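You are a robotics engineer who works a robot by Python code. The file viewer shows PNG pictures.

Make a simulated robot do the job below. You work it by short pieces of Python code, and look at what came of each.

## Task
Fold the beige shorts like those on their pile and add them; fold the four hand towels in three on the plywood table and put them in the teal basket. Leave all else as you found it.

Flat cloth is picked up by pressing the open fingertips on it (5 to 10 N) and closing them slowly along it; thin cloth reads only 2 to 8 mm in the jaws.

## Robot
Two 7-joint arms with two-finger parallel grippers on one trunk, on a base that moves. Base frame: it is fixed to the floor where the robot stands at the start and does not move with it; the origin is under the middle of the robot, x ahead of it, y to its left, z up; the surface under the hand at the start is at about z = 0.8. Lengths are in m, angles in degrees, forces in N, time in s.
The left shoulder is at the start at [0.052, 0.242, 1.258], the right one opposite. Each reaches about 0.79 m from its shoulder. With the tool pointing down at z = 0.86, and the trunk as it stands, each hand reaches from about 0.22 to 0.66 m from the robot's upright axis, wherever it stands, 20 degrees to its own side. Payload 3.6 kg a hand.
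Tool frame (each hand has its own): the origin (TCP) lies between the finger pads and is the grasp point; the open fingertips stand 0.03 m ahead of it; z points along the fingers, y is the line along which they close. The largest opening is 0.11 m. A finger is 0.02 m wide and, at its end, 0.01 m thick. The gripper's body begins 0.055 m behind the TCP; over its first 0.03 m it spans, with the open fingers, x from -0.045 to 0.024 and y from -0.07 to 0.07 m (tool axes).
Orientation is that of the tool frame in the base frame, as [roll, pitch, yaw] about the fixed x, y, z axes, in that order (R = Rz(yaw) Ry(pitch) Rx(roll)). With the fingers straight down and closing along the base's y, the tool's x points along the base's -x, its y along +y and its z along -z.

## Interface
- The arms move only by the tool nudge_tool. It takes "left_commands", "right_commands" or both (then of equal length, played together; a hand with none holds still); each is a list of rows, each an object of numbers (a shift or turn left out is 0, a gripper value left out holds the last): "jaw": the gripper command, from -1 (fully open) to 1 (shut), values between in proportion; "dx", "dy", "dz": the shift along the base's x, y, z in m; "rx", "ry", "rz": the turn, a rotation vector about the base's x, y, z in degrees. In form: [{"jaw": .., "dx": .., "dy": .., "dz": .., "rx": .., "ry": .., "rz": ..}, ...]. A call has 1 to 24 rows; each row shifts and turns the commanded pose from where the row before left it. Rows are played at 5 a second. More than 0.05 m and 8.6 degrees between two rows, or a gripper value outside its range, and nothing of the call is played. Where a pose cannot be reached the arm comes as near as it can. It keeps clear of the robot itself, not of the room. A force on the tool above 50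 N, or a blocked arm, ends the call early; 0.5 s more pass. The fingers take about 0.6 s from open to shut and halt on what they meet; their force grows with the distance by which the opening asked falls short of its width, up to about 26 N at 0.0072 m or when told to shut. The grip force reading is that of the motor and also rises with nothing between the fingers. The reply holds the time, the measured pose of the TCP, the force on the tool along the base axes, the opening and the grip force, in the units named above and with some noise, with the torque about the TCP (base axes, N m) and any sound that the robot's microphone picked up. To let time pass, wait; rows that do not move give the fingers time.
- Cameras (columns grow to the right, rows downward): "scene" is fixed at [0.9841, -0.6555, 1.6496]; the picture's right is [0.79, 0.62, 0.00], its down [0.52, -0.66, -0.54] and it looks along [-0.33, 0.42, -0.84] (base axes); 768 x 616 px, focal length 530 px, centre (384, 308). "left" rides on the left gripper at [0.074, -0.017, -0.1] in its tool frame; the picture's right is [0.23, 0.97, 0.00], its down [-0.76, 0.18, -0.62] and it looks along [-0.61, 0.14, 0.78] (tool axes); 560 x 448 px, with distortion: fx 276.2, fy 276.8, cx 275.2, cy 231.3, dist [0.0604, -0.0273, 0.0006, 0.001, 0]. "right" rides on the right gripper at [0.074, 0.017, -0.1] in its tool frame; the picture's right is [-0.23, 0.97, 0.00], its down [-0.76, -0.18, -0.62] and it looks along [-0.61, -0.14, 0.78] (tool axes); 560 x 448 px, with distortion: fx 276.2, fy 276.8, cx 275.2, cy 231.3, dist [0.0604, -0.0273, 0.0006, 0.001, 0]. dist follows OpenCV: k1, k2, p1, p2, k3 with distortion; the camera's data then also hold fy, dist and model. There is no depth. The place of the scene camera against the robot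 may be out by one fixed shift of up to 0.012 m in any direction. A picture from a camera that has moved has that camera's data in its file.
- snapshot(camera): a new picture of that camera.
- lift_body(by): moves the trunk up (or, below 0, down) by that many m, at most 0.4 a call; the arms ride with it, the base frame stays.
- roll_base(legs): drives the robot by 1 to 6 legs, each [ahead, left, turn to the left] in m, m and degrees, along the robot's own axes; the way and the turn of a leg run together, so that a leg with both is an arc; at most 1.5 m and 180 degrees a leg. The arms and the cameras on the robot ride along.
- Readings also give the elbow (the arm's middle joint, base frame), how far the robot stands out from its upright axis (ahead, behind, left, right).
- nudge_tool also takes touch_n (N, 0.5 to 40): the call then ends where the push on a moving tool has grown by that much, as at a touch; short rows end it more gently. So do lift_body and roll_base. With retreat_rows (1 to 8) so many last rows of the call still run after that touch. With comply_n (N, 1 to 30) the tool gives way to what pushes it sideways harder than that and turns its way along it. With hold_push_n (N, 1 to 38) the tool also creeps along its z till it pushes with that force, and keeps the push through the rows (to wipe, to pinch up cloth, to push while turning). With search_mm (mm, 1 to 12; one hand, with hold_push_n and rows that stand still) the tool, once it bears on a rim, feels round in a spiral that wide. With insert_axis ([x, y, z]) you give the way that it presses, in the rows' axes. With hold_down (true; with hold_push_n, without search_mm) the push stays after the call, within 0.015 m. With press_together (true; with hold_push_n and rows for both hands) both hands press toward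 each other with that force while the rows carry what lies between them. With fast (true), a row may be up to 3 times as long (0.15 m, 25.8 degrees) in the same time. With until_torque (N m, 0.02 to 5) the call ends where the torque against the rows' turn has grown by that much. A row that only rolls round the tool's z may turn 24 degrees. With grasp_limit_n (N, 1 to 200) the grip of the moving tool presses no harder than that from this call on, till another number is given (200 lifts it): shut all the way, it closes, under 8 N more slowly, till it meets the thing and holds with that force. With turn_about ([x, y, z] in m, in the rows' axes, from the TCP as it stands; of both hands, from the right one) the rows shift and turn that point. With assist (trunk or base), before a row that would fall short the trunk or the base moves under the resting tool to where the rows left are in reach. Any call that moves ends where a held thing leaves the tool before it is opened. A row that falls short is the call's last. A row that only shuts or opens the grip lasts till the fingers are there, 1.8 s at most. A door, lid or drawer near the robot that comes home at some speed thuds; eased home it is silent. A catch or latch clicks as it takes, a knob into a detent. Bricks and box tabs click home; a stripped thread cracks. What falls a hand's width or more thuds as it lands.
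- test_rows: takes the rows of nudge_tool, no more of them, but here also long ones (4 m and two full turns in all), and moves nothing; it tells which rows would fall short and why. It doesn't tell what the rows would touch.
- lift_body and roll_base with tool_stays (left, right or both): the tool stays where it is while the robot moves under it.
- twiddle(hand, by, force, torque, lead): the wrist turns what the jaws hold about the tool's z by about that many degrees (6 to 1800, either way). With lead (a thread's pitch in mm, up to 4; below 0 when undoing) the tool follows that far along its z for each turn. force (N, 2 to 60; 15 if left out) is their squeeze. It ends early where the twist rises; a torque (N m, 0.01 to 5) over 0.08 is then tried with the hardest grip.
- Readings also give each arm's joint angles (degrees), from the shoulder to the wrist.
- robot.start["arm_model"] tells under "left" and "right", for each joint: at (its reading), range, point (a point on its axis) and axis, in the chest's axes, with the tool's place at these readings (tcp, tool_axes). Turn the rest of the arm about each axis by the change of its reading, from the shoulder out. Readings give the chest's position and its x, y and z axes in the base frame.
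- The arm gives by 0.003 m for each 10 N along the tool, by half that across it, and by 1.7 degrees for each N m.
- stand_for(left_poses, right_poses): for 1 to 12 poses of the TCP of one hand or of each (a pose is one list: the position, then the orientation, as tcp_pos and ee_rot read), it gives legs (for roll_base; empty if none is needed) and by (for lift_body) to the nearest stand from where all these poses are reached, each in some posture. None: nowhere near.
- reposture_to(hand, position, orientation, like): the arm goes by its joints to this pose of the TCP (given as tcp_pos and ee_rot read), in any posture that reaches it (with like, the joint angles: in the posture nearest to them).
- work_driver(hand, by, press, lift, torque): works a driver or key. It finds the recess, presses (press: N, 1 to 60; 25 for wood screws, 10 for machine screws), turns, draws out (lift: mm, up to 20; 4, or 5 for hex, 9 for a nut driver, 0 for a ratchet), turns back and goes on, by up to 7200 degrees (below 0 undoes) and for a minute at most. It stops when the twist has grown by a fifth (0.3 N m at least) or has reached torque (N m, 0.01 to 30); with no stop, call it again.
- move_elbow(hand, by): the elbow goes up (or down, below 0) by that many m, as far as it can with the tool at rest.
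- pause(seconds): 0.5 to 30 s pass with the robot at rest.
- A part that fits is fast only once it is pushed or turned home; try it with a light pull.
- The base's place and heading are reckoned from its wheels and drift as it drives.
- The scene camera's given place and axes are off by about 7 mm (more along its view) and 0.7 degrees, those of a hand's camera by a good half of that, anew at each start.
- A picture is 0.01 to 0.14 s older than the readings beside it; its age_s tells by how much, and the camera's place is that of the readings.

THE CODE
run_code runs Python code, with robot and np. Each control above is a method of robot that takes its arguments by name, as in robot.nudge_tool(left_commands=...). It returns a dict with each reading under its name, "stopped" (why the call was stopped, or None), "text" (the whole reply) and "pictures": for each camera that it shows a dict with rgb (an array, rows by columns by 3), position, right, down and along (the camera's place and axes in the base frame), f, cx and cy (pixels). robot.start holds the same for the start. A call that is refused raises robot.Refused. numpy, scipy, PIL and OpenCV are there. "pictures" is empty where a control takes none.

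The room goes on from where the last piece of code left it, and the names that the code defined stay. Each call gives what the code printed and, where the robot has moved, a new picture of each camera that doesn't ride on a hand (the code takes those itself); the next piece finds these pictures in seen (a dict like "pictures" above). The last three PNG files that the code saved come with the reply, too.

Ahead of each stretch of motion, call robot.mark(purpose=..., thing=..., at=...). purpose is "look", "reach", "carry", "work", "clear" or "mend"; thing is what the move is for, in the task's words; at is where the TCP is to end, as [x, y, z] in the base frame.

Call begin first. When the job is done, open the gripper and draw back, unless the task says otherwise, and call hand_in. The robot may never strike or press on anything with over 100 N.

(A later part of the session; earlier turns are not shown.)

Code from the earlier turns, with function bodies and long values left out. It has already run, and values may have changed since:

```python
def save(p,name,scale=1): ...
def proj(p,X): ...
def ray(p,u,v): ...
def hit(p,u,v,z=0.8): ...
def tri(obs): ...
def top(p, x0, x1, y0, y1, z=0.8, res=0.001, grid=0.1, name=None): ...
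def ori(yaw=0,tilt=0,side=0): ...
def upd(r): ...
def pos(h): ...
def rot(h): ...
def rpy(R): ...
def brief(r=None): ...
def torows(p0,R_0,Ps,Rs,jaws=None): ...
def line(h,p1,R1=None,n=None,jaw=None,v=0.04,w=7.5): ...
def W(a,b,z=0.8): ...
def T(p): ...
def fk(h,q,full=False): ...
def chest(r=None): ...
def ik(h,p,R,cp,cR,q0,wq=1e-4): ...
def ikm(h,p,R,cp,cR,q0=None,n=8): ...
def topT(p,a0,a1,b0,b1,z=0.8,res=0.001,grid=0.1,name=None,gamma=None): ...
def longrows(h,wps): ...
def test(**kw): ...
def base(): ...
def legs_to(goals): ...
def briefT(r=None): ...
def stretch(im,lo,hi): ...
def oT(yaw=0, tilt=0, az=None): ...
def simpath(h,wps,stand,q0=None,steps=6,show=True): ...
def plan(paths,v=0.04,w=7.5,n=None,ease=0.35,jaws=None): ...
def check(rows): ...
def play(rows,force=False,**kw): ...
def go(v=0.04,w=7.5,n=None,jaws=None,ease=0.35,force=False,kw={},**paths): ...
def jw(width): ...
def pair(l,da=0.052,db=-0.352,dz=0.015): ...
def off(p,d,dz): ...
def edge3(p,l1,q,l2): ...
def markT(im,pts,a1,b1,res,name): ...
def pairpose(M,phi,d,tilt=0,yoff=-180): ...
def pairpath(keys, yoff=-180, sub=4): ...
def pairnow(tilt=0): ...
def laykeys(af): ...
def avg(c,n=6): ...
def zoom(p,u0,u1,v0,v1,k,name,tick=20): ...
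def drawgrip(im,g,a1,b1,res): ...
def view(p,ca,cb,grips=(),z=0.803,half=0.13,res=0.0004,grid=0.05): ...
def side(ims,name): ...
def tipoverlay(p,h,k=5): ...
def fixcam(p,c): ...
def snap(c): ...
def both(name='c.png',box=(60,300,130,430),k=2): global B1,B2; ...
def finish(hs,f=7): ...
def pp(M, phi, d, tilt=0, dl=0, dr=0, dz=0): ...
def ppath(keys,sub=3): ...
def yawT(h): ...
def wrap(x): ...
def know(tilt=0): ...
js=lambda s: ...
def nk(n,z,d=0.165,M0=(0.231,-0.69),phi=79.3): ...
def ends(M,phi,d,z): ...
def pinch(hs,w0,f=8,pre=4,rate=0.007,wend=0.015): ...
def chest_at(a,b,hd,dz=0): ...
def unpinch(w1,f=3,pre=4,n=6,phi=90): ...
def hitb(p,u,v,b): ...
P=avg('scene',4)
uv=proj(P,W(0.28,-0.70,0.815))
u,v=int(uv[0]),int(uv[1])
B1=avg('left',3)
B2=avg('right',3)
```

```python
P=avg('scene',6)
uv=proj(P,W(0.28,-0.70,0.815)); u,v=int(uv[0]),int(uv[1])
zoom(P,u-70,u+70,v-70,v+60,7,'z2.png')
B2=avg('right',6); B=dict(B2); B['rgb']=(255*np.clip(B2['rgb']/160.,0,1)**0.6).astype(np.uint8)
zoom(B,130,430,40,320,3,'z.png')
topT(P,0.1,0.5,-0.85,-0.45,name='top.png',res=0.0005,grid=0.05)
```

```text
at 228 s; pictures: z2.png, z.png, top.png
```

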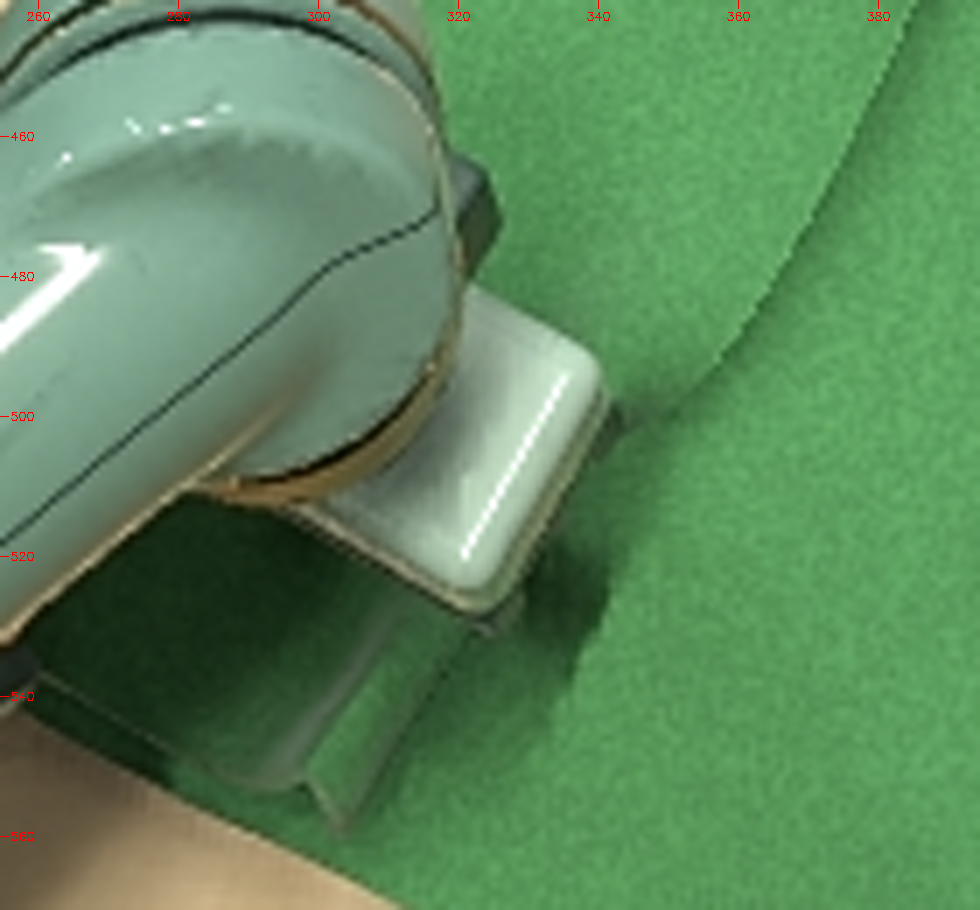

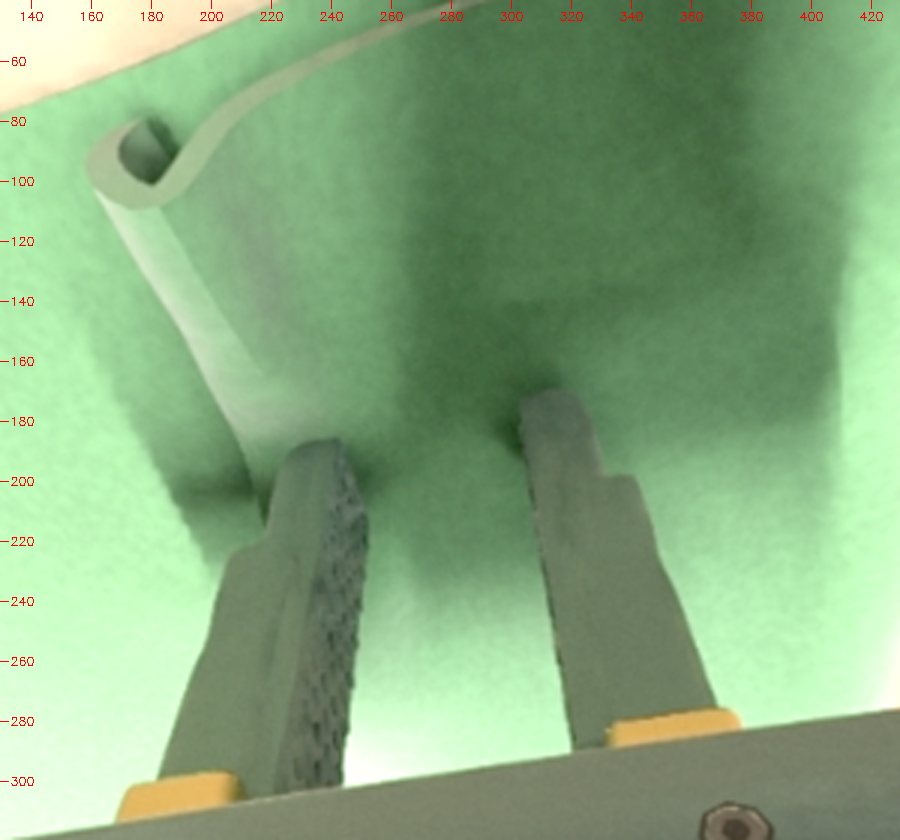

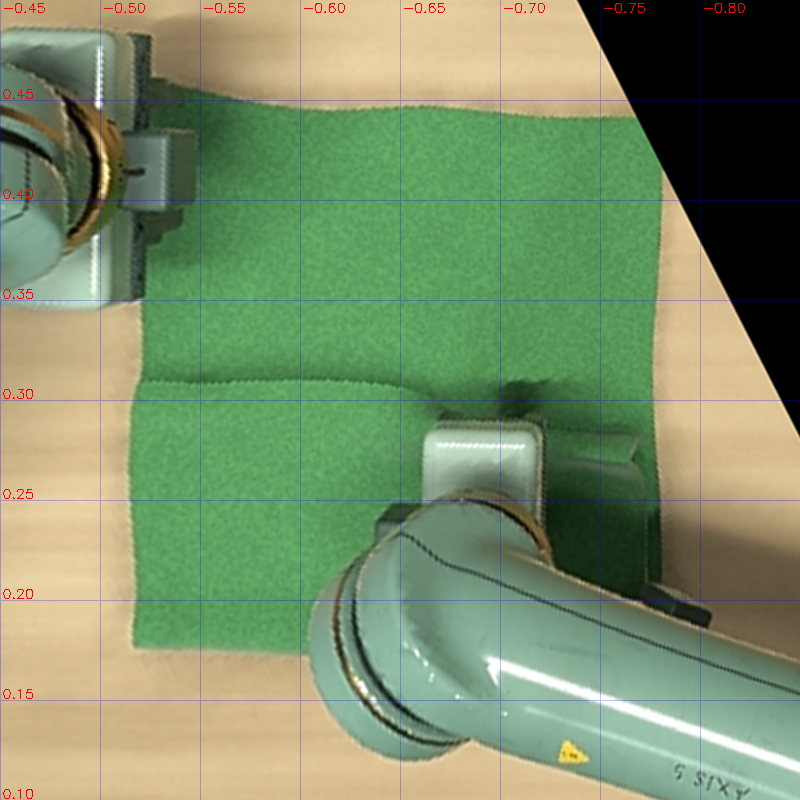

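```python
robot.mark(purpose='reach',thing='green hand towel',at=[float(x) for x in W(0.405,-0.747,0.862)])
r=go(v=0.035,jaws={'right':lambda x: jw(0.03+0.013*np.clip(2*x-0.5,0,1)),'left':jw(0.043)},
     right=[(W(0.247,-0.70,0.868),oT(-270)),(W(0.33,-0.73,0.874),oT(-270)),(W(0.404,-0.747,0.862),oT(-270))],
     left=[(W(0.406,-0.527,0.873),oT(-90)),(W(0.409,-0.523,0.868),oT(-90)),(W(0.411,-0.521,0.862),oT(-90))]); briefT()
P=avg('scene',4)
topT(P,0.1,0.5,-0.85,-0.45,name='top.png',res=0.0005,grid=0.05)
B1=avg('left',3);B2=avg('right',3)
side([view(B1,0.36,-0.55,[(0.411,-0.521,-90,0.043)],half=0.16,res=0.0005),view(B2,0.36,-0.73,[(0.404,-0.747,-90,0.043)],half=0.16,res=0.0005)],'v.png')
save(B2,'r.png',1.5)
import time
```

```text
t 230.3 stopped None baseT [-0.206 -0.606] -0.2 chestz 1.1775
  left [ 0.41   -0.5209  0.8621] [179.9, 0.0, 101.2] F [0.2, -0.5, -0.1] w 0.0426 g 0.0 elb [ 0.16 -0.37  1.07] q [  77.    5.  -66.   46.   94. -109.  -18.]
  right [ 0.403  -0.7478  0.8621] [179.6, 0.2, -79.2] F [-0.6, 0.3, 0.4] w 0.0428 g 0.1 elb [ 0.17 -0.91  1.1 ] q [  84.   16.  -85.   56. -133.   99.  100.]
at 230 s; pictures: scene, top.png, v.png, r.png
```

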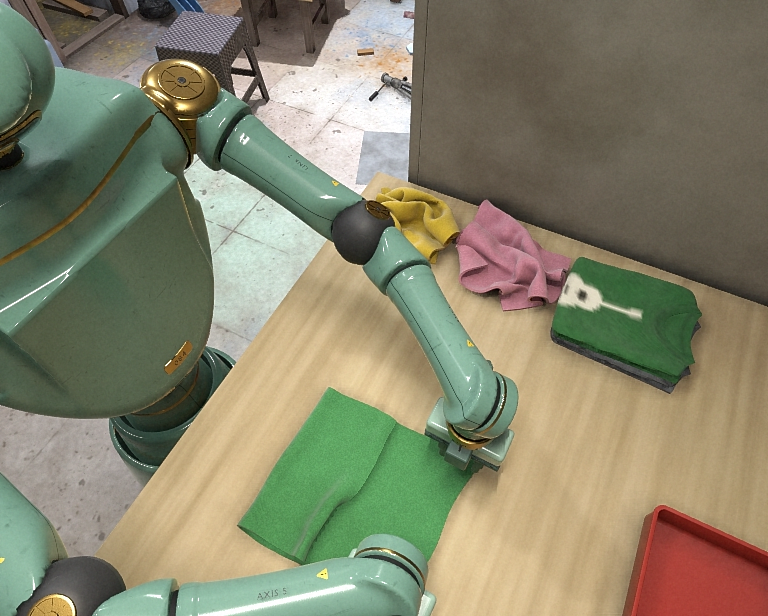

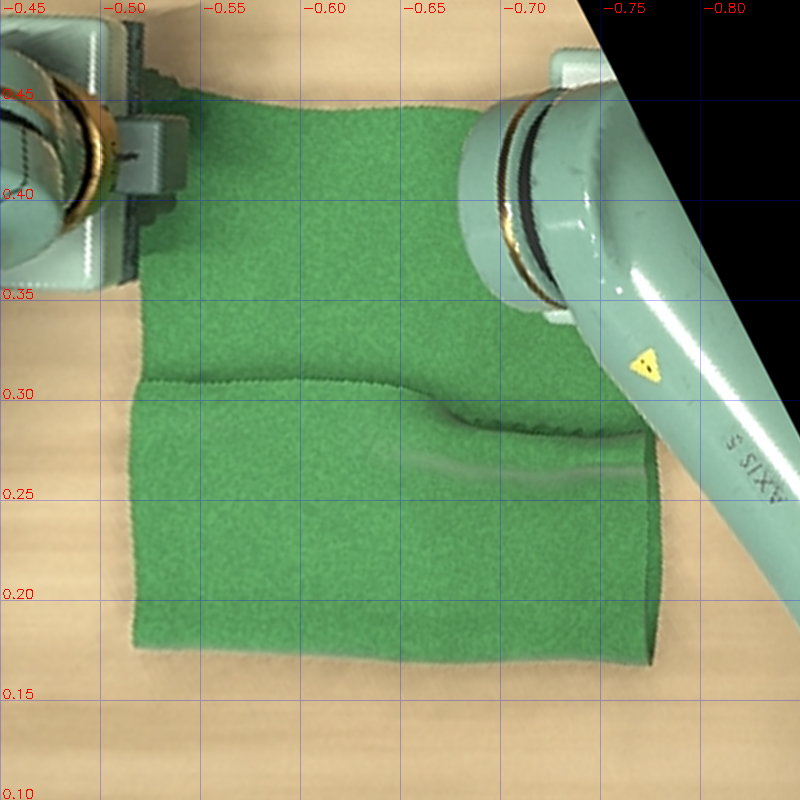

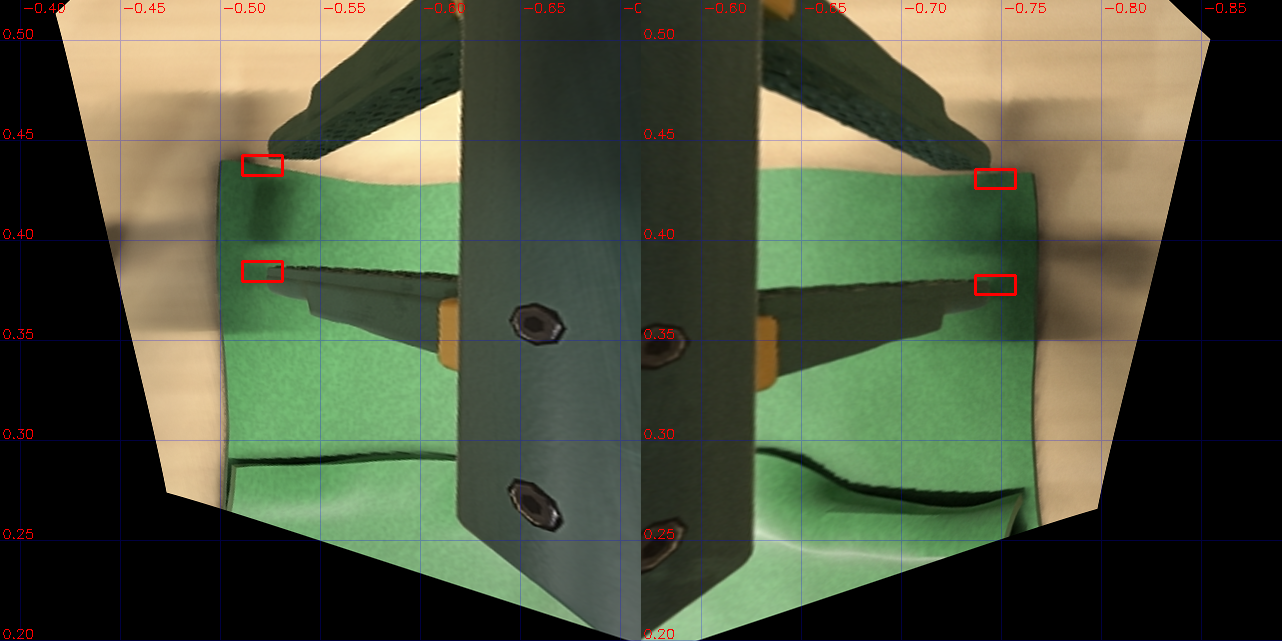

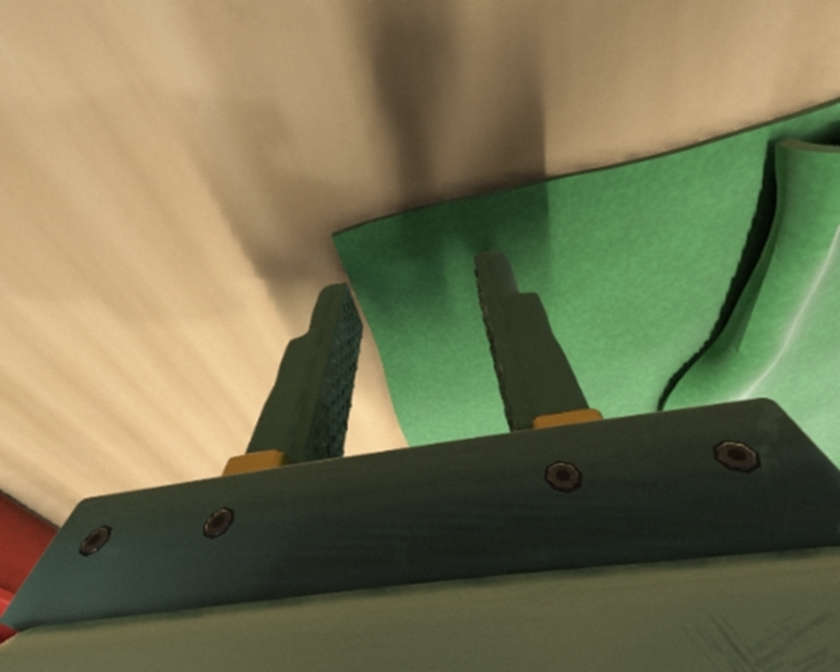

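```python
robot.mark(purpose='reach',thing='green hand towel',at=[float(x) for x in W(0.406,-0.747,0.835)])
r=go(v=0.012,left=[(W(0.412,-0.521,0.838),oT(-90))],right=[(W(0.407,-0.747,0.838),oT(-270))]); briefT()
r=pinch(['left','right'],0.043); briefT()
both('c.png',box=(60,300,130,430),k=2)
```

```text
t 231.4 stopped None baseT [-0.206 -0.606] -0.2 chestz 1.1775
  left [ 0.4126 -0.5211  0.8381] [180.0, 0.1, 101.2] F [0.4, -0.4, 0.1] w 0.0426 g 0.0 elb [ 0.16 -0.38  1.06] q [  76.    3.  -66.   41.   91. -104.  -23.]
  right [ 0.4079 -0.7468  0.8373] [-179.7, -0.1, -78.5] F [-0.6, -0.1, 0.3] w 0.0428 g 0.0 elb [ 0.17 -0.9   1.09] q [  82.   14.  -85.   51. -133.   96.   99.]
t 238.8 stopped None baseT [-0.206 -0.606] -0.2 chestz 1.1777
  left [ 0.412  -0.5214  0.8319] [-180.0, 0.4, 101.3] F [0.0, -0.8, 9.2] w 0.0061 g 5.2 elb [ 0.16 -0.38  1.06] q [  75.    2.  -66.   39.   90. -103.  -24.]
  right [ 0.4072 -0.7459  0.8333] [-179.8, 0.2, -78.4] F [-1.0, 1.3, 7.0] w 0.0044 g 25.6 elb [ 0.17 -0.89  1.08] q [  81.   13.  -85.   50. -133.   95.   98.]
at 239 s; pictures: scene, c.png
```

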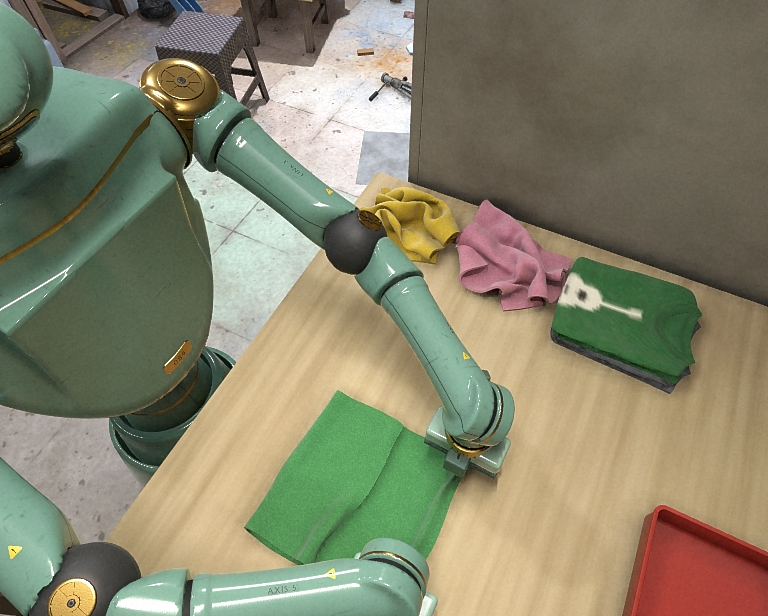

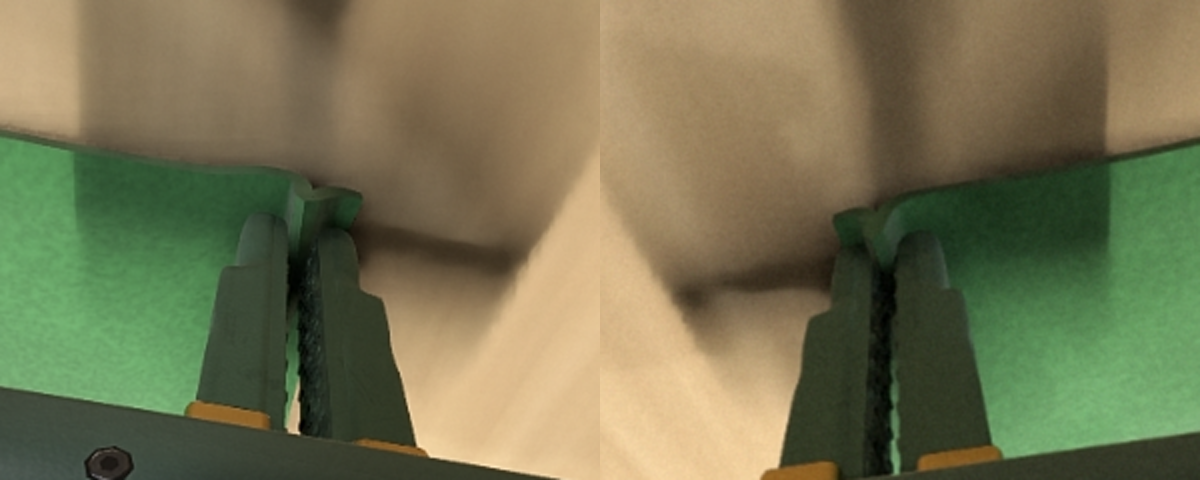

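```python
P=avg('scene',4)
topT(P,0.1,0.5,-0.85,-0.45,name='top0.png',res=0.0005,grid=0.05)
robot.mark(purpose='work',thing='green hand towel',at=[float(x) for x in W(0.24,-0.748,0.858)])
keys=[know(),[0.396,-0.634,0.878,90,0.225],[0.325,-0.635,0.917,90,0.225],[0.266,-0.636,0.896,90,0.225],[0.24,-0.636,0.858,90,0.225]]
r=go(v=0.025,jaws={'left':1.0,'right':1.0},**ppath(keys)); briefT()
P=avg('scene',4)
topT(P,0.1,0.5,-0.85,-0.45,name='top.png',res=0.0005,grid=0.05)
both('c.png',box=(40,330,100,460),k=2)
```

```text
t 241.4 stopped None baseT [-0.206 -0.606] -0.2 chestz 1.1775
  left [ 0.2409 -0.5232  0.8542] [-179.8, -0.3, 101.2] F [0.5, -0.8, -0.2] w 0.0055 g 3.9 elb [ 0.12 -0.26  1.02] q [  67.   25.  -74.  102.  103. -120.   22.]
  right [ 0.2402 -0.749   0.8542] [-179.9, -0.3, -78.9] F [-0.4, 0.7, 0.7] w 0.0042 g 26.2 elb [ 0.12 -1.01  1.08] q [  78.   36.  -87.  107. -142.  104.  129.]
at 241 s; pictures: scene, top0.png, top.png, c.png
```

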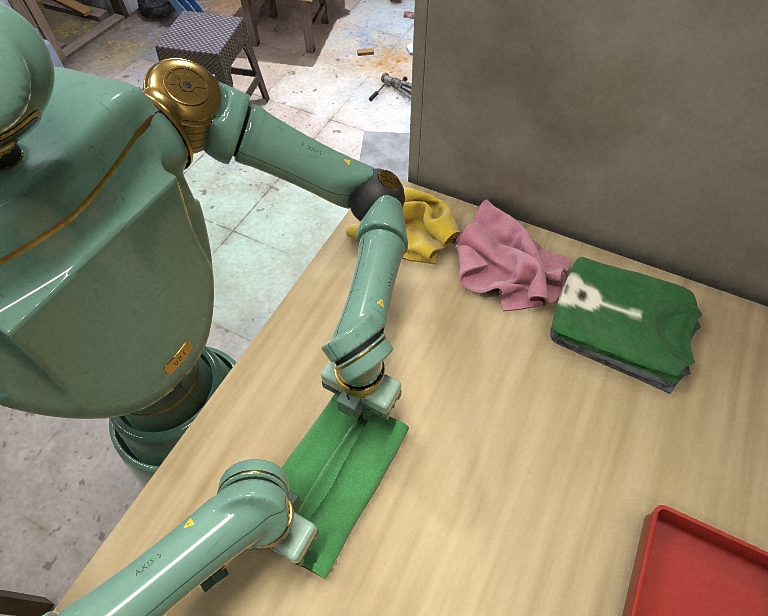

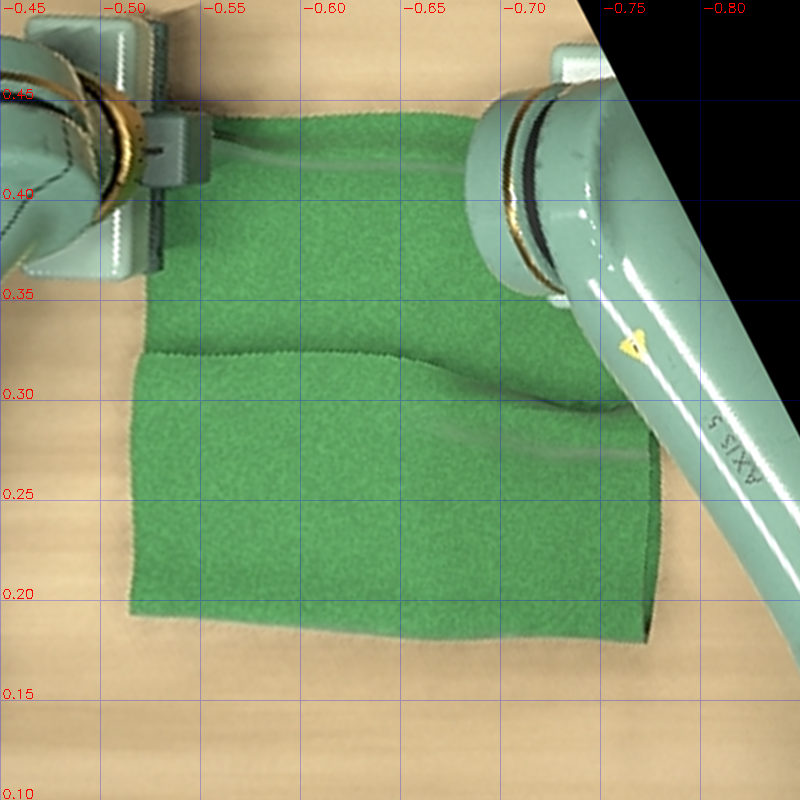

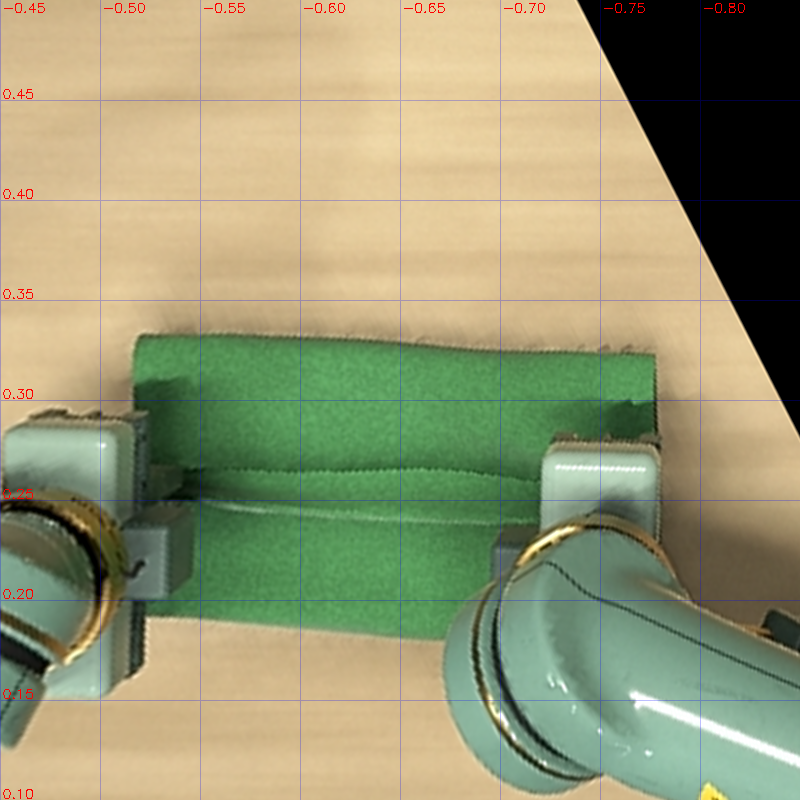

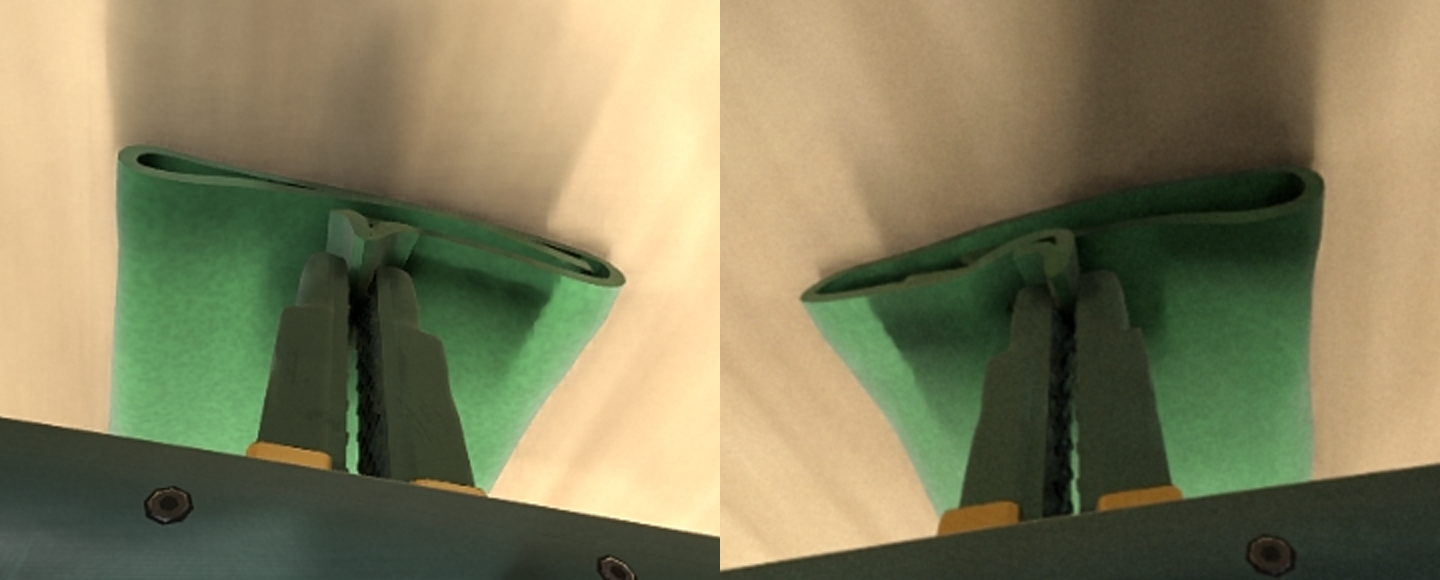

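```python
robot.mark(purpose='work',thing='green hand towel',at=[float(x) for x in W(0.224,-0.749,0.856)])
r=go(v=0.012,left=[(W(0.232,-0.523,0.858),oT(-90))],right=[(W(0.224,-0.749,0.858),oT(-270))])
robot.mark(purpose='clear',thing='green hand towel',at=[float(x) for x in W(0.212,-0.745,0.864)])
r=go(n=5,ease=0,jaws={h:(lambda x: jw(0.01+0.075*x)) for h in ('left','right')},left=[(W(0.219,-0.525,0.863),oT(-92))],right=[(W(0.211,-0.747,0.863),oT(-272))]); briefT()
P=avg('scene',4)
topT(P,0.1,0.5,-0.85,-0.45,name='top.png',res=0.0005,grid=0.05)
both('c.png',box=(40,330,100,460),k=2)
side([view(B1,0.24,-0.56,z=0.812,half=0.13,res=0.0004),view(B2,0.24,-0.72,z=0.812,half=0.13,res=0.0004)],'v.png')
```

```text
t 243.5 stopped None baseT [-0.206 -0.606] -0.2 chestz 1.1775
  left [ 0.2195 -0.5253  0.8626] [-179.8, 0.0, 99.3] F [0.0, -0.2, -0.4] w 0.0847 g 0.1 elb [ 0.12 -0.25  1.03] q [  68.   26.  -76.  107.  104. -120.   25.]
  right [ 0.2108 -0.747   0.8636] [179.8, 0.2, -80.6] F [-0.1, -0.1, 0.4] w 0.0853 g 0.1 elb [ 0.11 -1.02  1.08] q [  77.   38.  -87.  114. -143.  106.  134.]
at 244 s; pictures: scene, top.png, c.png, v.png
```

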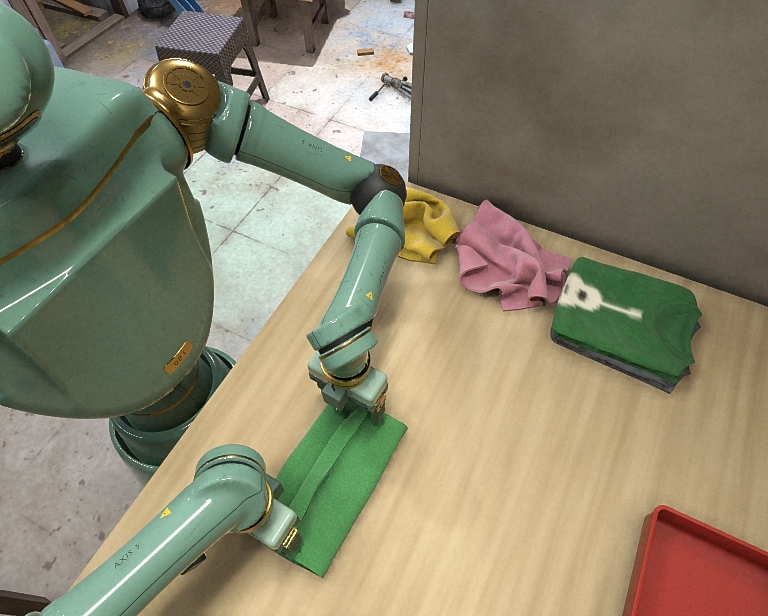

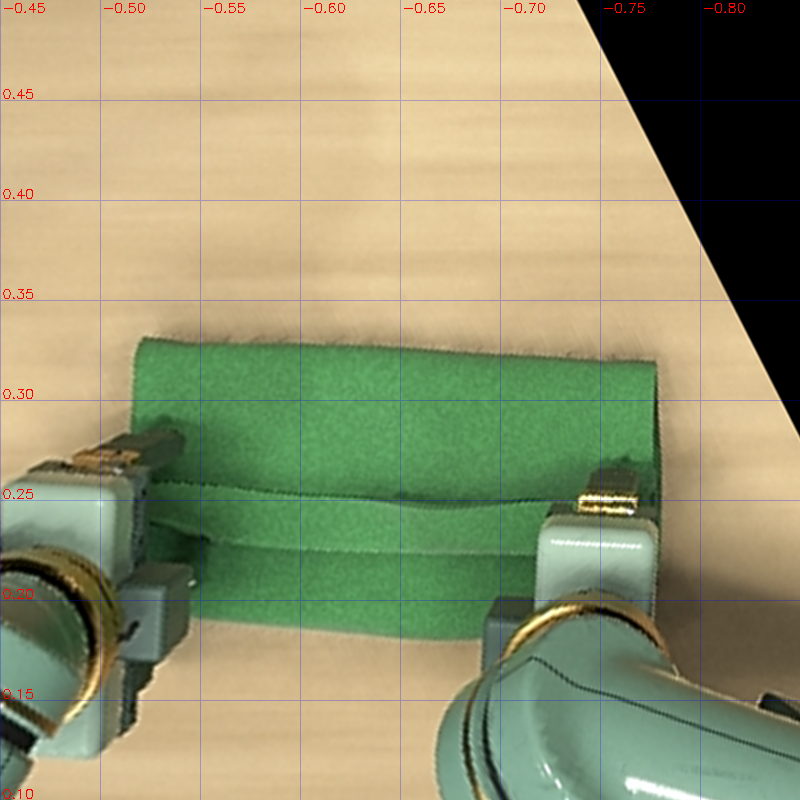

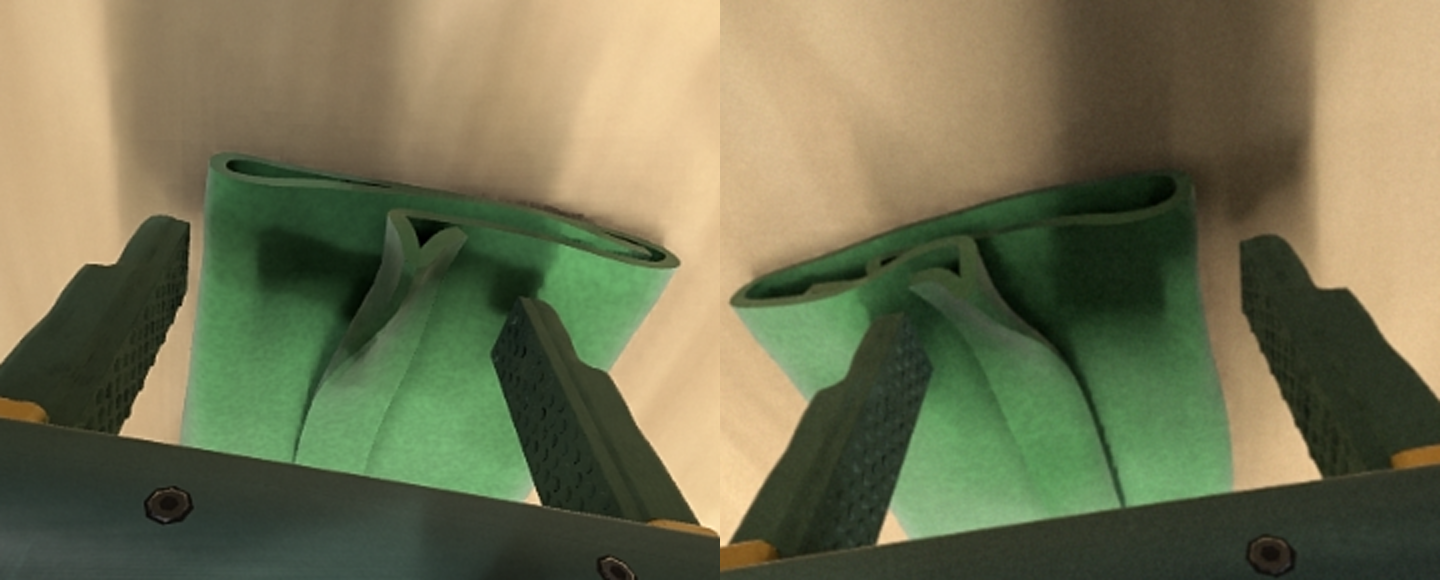

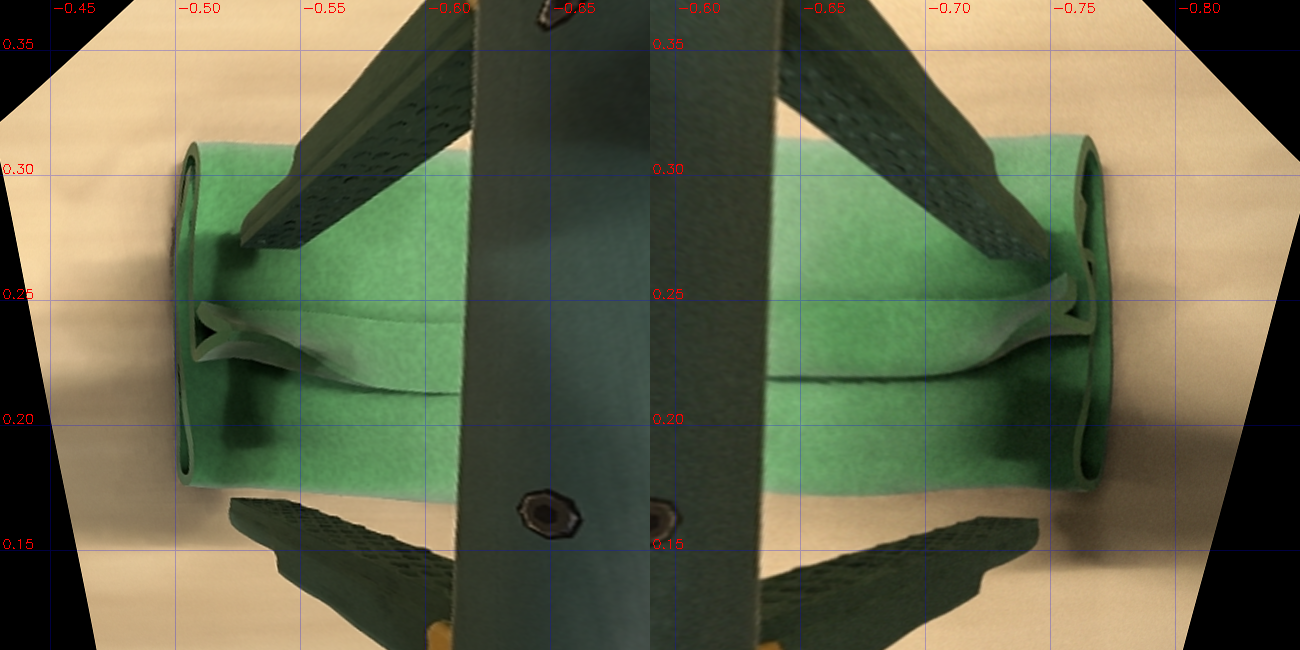

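```python
B2=avg('right',5); B=dict(B2); B['rgb']=(255*np.clip(B2['rgb']/200.,0,1)**0.7).astype(np.uint8)
zoom(B,95,345,110,250,5,'z.png')
B1=avg('left',5); B=dict(B1); B['rgb']=(255*np.clip(B1['rgb']/220.,0,1)**0.7).astype(np.uint8)
zoom(B,195,445,105,245,5,'z2.png')
P=avg('scene',5)
uv=proj(P,W(0.26,-0.66,0.815)); u,v=int(uv[0]),int(uv[1])
zoom(P,u-90,u+90,v-90,v+90,5,'z3.png')
```

```text
at 244 s; pictures: z.png, z2.png, z3.png
```

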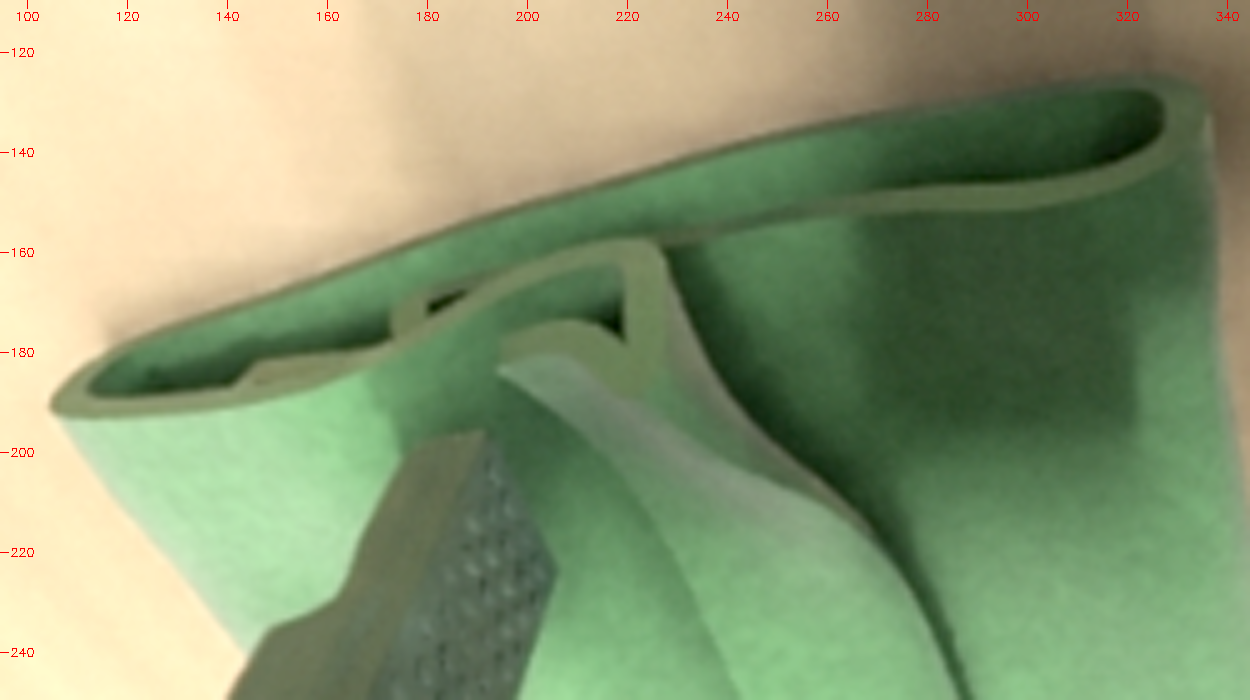

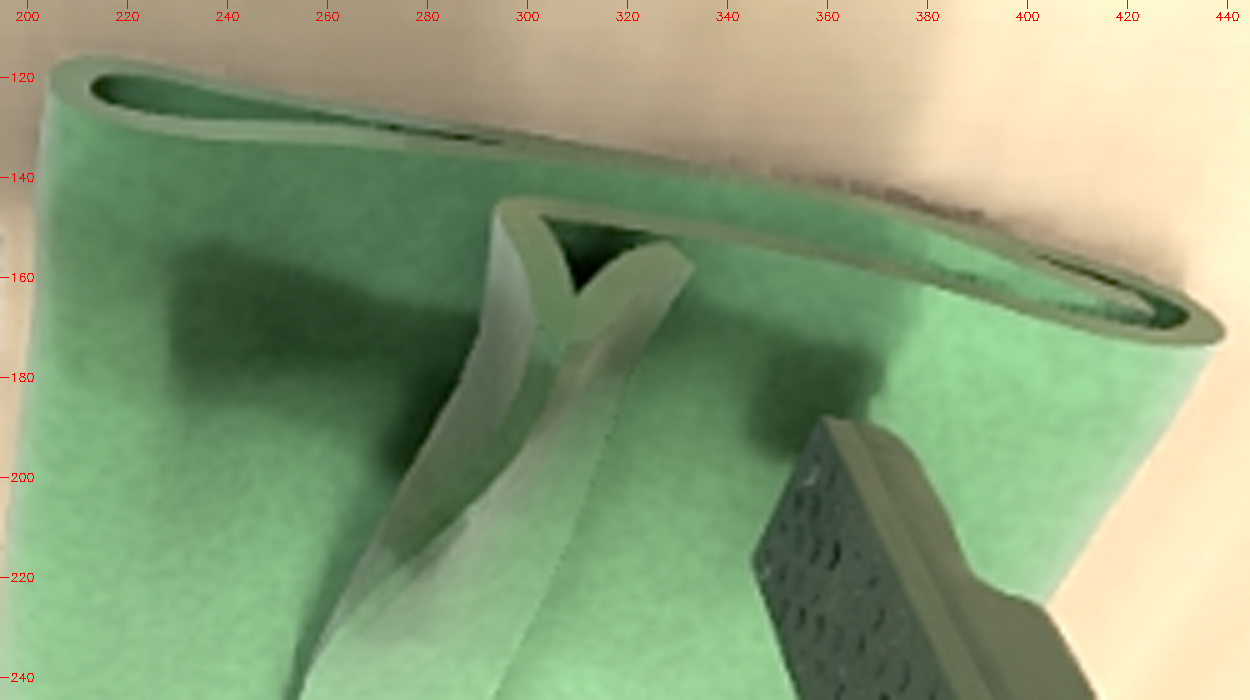

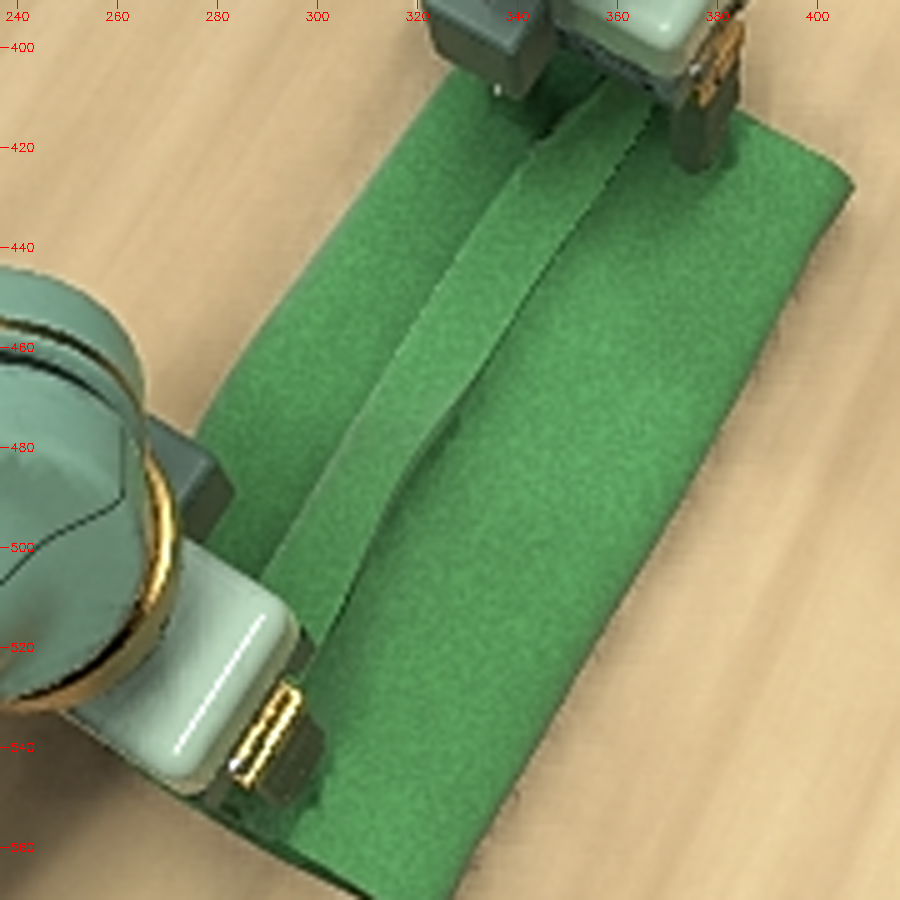

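```python
robot.mark(purpose='work',thing='green hand towel',at=[float(x) for x in W(0.141,-0.72,0.875)])
RL,RR=oT(-91),oT(-271)
r=go(v=0.012,left=[(W(0.213,-0.548,0.850),RL),(W(0.177,-0.551,0.849),RL),(W(0.154,-0.551,0.856),RL),(W(0.137,-0.551,0.875),RL)],
     right=[(W(0.211,-0.725,0.858),RR),(W(0.182,-0.722,0.851),RR),(W(0.158,-0.722,0.857),RR),(W(0.141,-0.722,0.875),RR)]); briefT()
P=avg('scene',4)
topT(P,0.1,0.5,-0.85,-0.45,name='top.png',res=0.0005,grid=0.05)
both('c.png',box=(40,330,0,560),k=1.3)
side([view(B1,0.24,-0.56,z=0.812,half=0.13,res=0.0004),view(B2,0.24,-0.72,z=0.812,half=0.13,res=0.0004)],'v.png')
```

```text
t 246.2 stopped None baseT [-0.206 -0.606] -0.2 chestz 1.1773
  left [ 0.1361 -0.5505  0.8745] [179.7, -0.3, 100.0] F [0.4, 0.0, 0.2] w 0.0847 g 0.1 elb [ 0.13 -0.26  1.03] q [  70.   25.  -83.  122.  107. -123.   46.]
  right [ 0.1418 -0.7225  0.8751] [-179.6, 0.1, -80.0] F [-0.2, -0.1, 0.0] w 0.0853 g 0.0 elb [ 0.12 -1.01  1.07] q [  76.   36.  -89.  128. -149.  112.  146.]
at 246 s; pictures: scene, top.png, c.png, v.png
```

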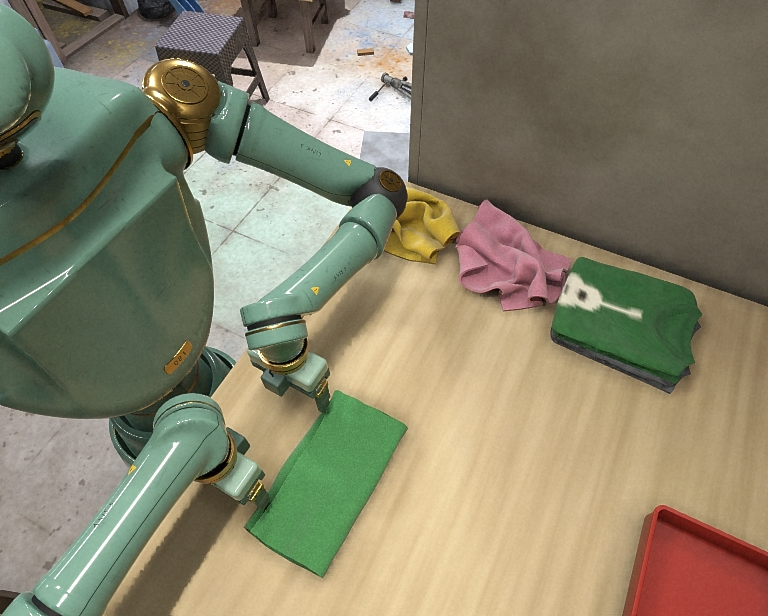

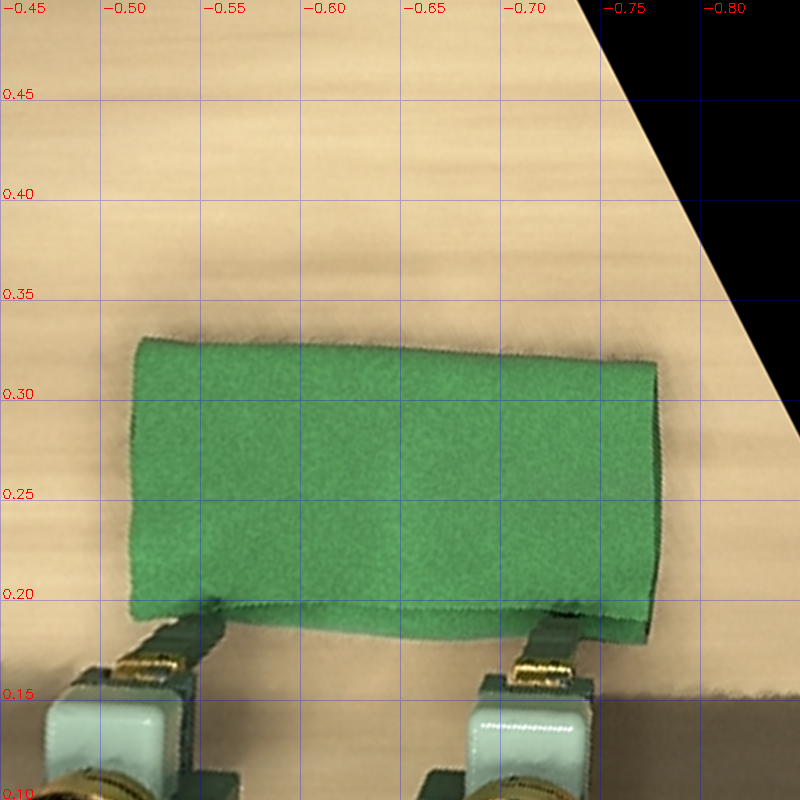

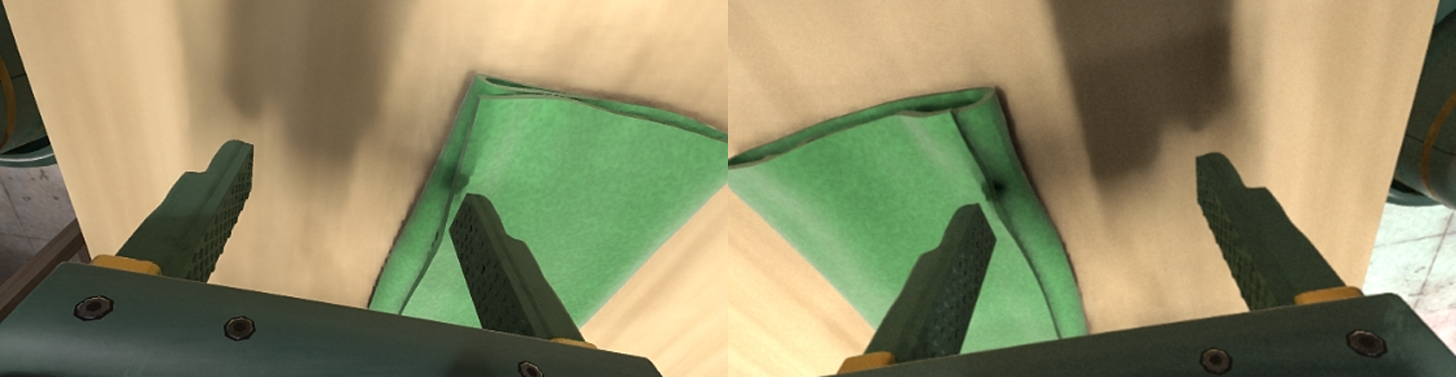

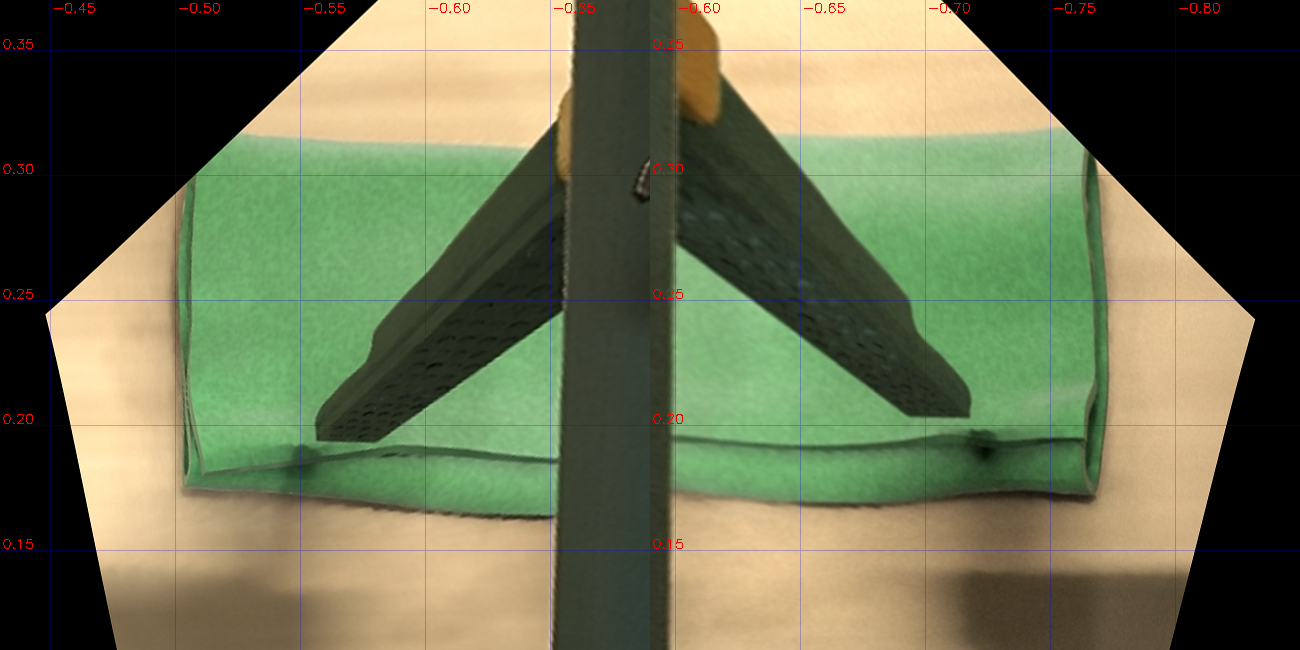

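```python
def pinch2(w0,dd,phi,f=9,pre=3,rate=0.007,wend=0.017):
    uu=W(np.cos(np.radians(phi)),np.sin(np.radians(phi)),0)-W(0,0,0)
    n=int(np.ceil((w0-wend)/rate)); js=np.linspace(jw(w0),jw(wend),n+1)[1:]
    rows={}
    for h,sg in (('left',-1),('right',1)):
        rows[h+'_commands']=[{'dz':0}]*pre+[dict(dx=float(sg*uu[0]*dd/2/n),dy=float(sg*uu[1]*dd/2/n),jaw=float(j)) for j in js]+[{'jaw':1.0}]
    r=upd(robot.nudge_tool(**rows,hold_push_n=f))
    if r['stopped']: print('STOP',r['stopped'])
    return r
M=(0.243,-0.636); phi=88.5
robot.mark(purpose='reach',thing='green hand towel',at=[float(x) for x in W(0.241,-0.726,0.85)])
keys=[know(),[0.2,-0.636,0.895,phi,0.205,0,45,45],ends(M,phi,0.184,0.875),ends(M,phi,0.18,0.858)]
r=go(v=0.03,jaws={h:(lambda x: jw(0.085-0.033*min(1,1.5*x))) for h in ('left','right')},**ppath(keys)); briefT()
B1=avg('left',3);B2=avg('right',3)
g=[(M[0]+0.09*np.cos(np.radians(phi)),M[1]+0.09,phi-90,0.052),(M[0]-0.09*np.cos(np.radians(phi)),M[1]-0.09,phi-90,0.052)]
side([view(B1,0.24,-0.56,g,z=0.814,half=0.13,res=0.0004),view(B2,0.24,-0.72,g,z=0.814,half=0.13,res=0.0004)],'v.png')
```

```text
t 249.7 stopped None baseT [-0.206 -0.606] -0.2 chestz 1.177
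  left [ 0.2453 -0.5465  0.8578] [-179.6, 0.1, -170.1] F [-0.2, -0.1, -0.3] w 0.0507 g 0.2 elb [ 0.14 -0.27  1.06] q [  76.   23.  -84.   99.  103. -109.  109.]
  right [ 0.2398 -0.7257  0.8572] [179.6, 0.0, 9.8] F [-0.5, -0.2, 0.4] w 0.0534 g 0.0 elb [ 0.15 -0.99  1.12] q [  89.   31. -101.  105. -130.   92.   50.]
at 250 s; pictures: scene, v.png
```

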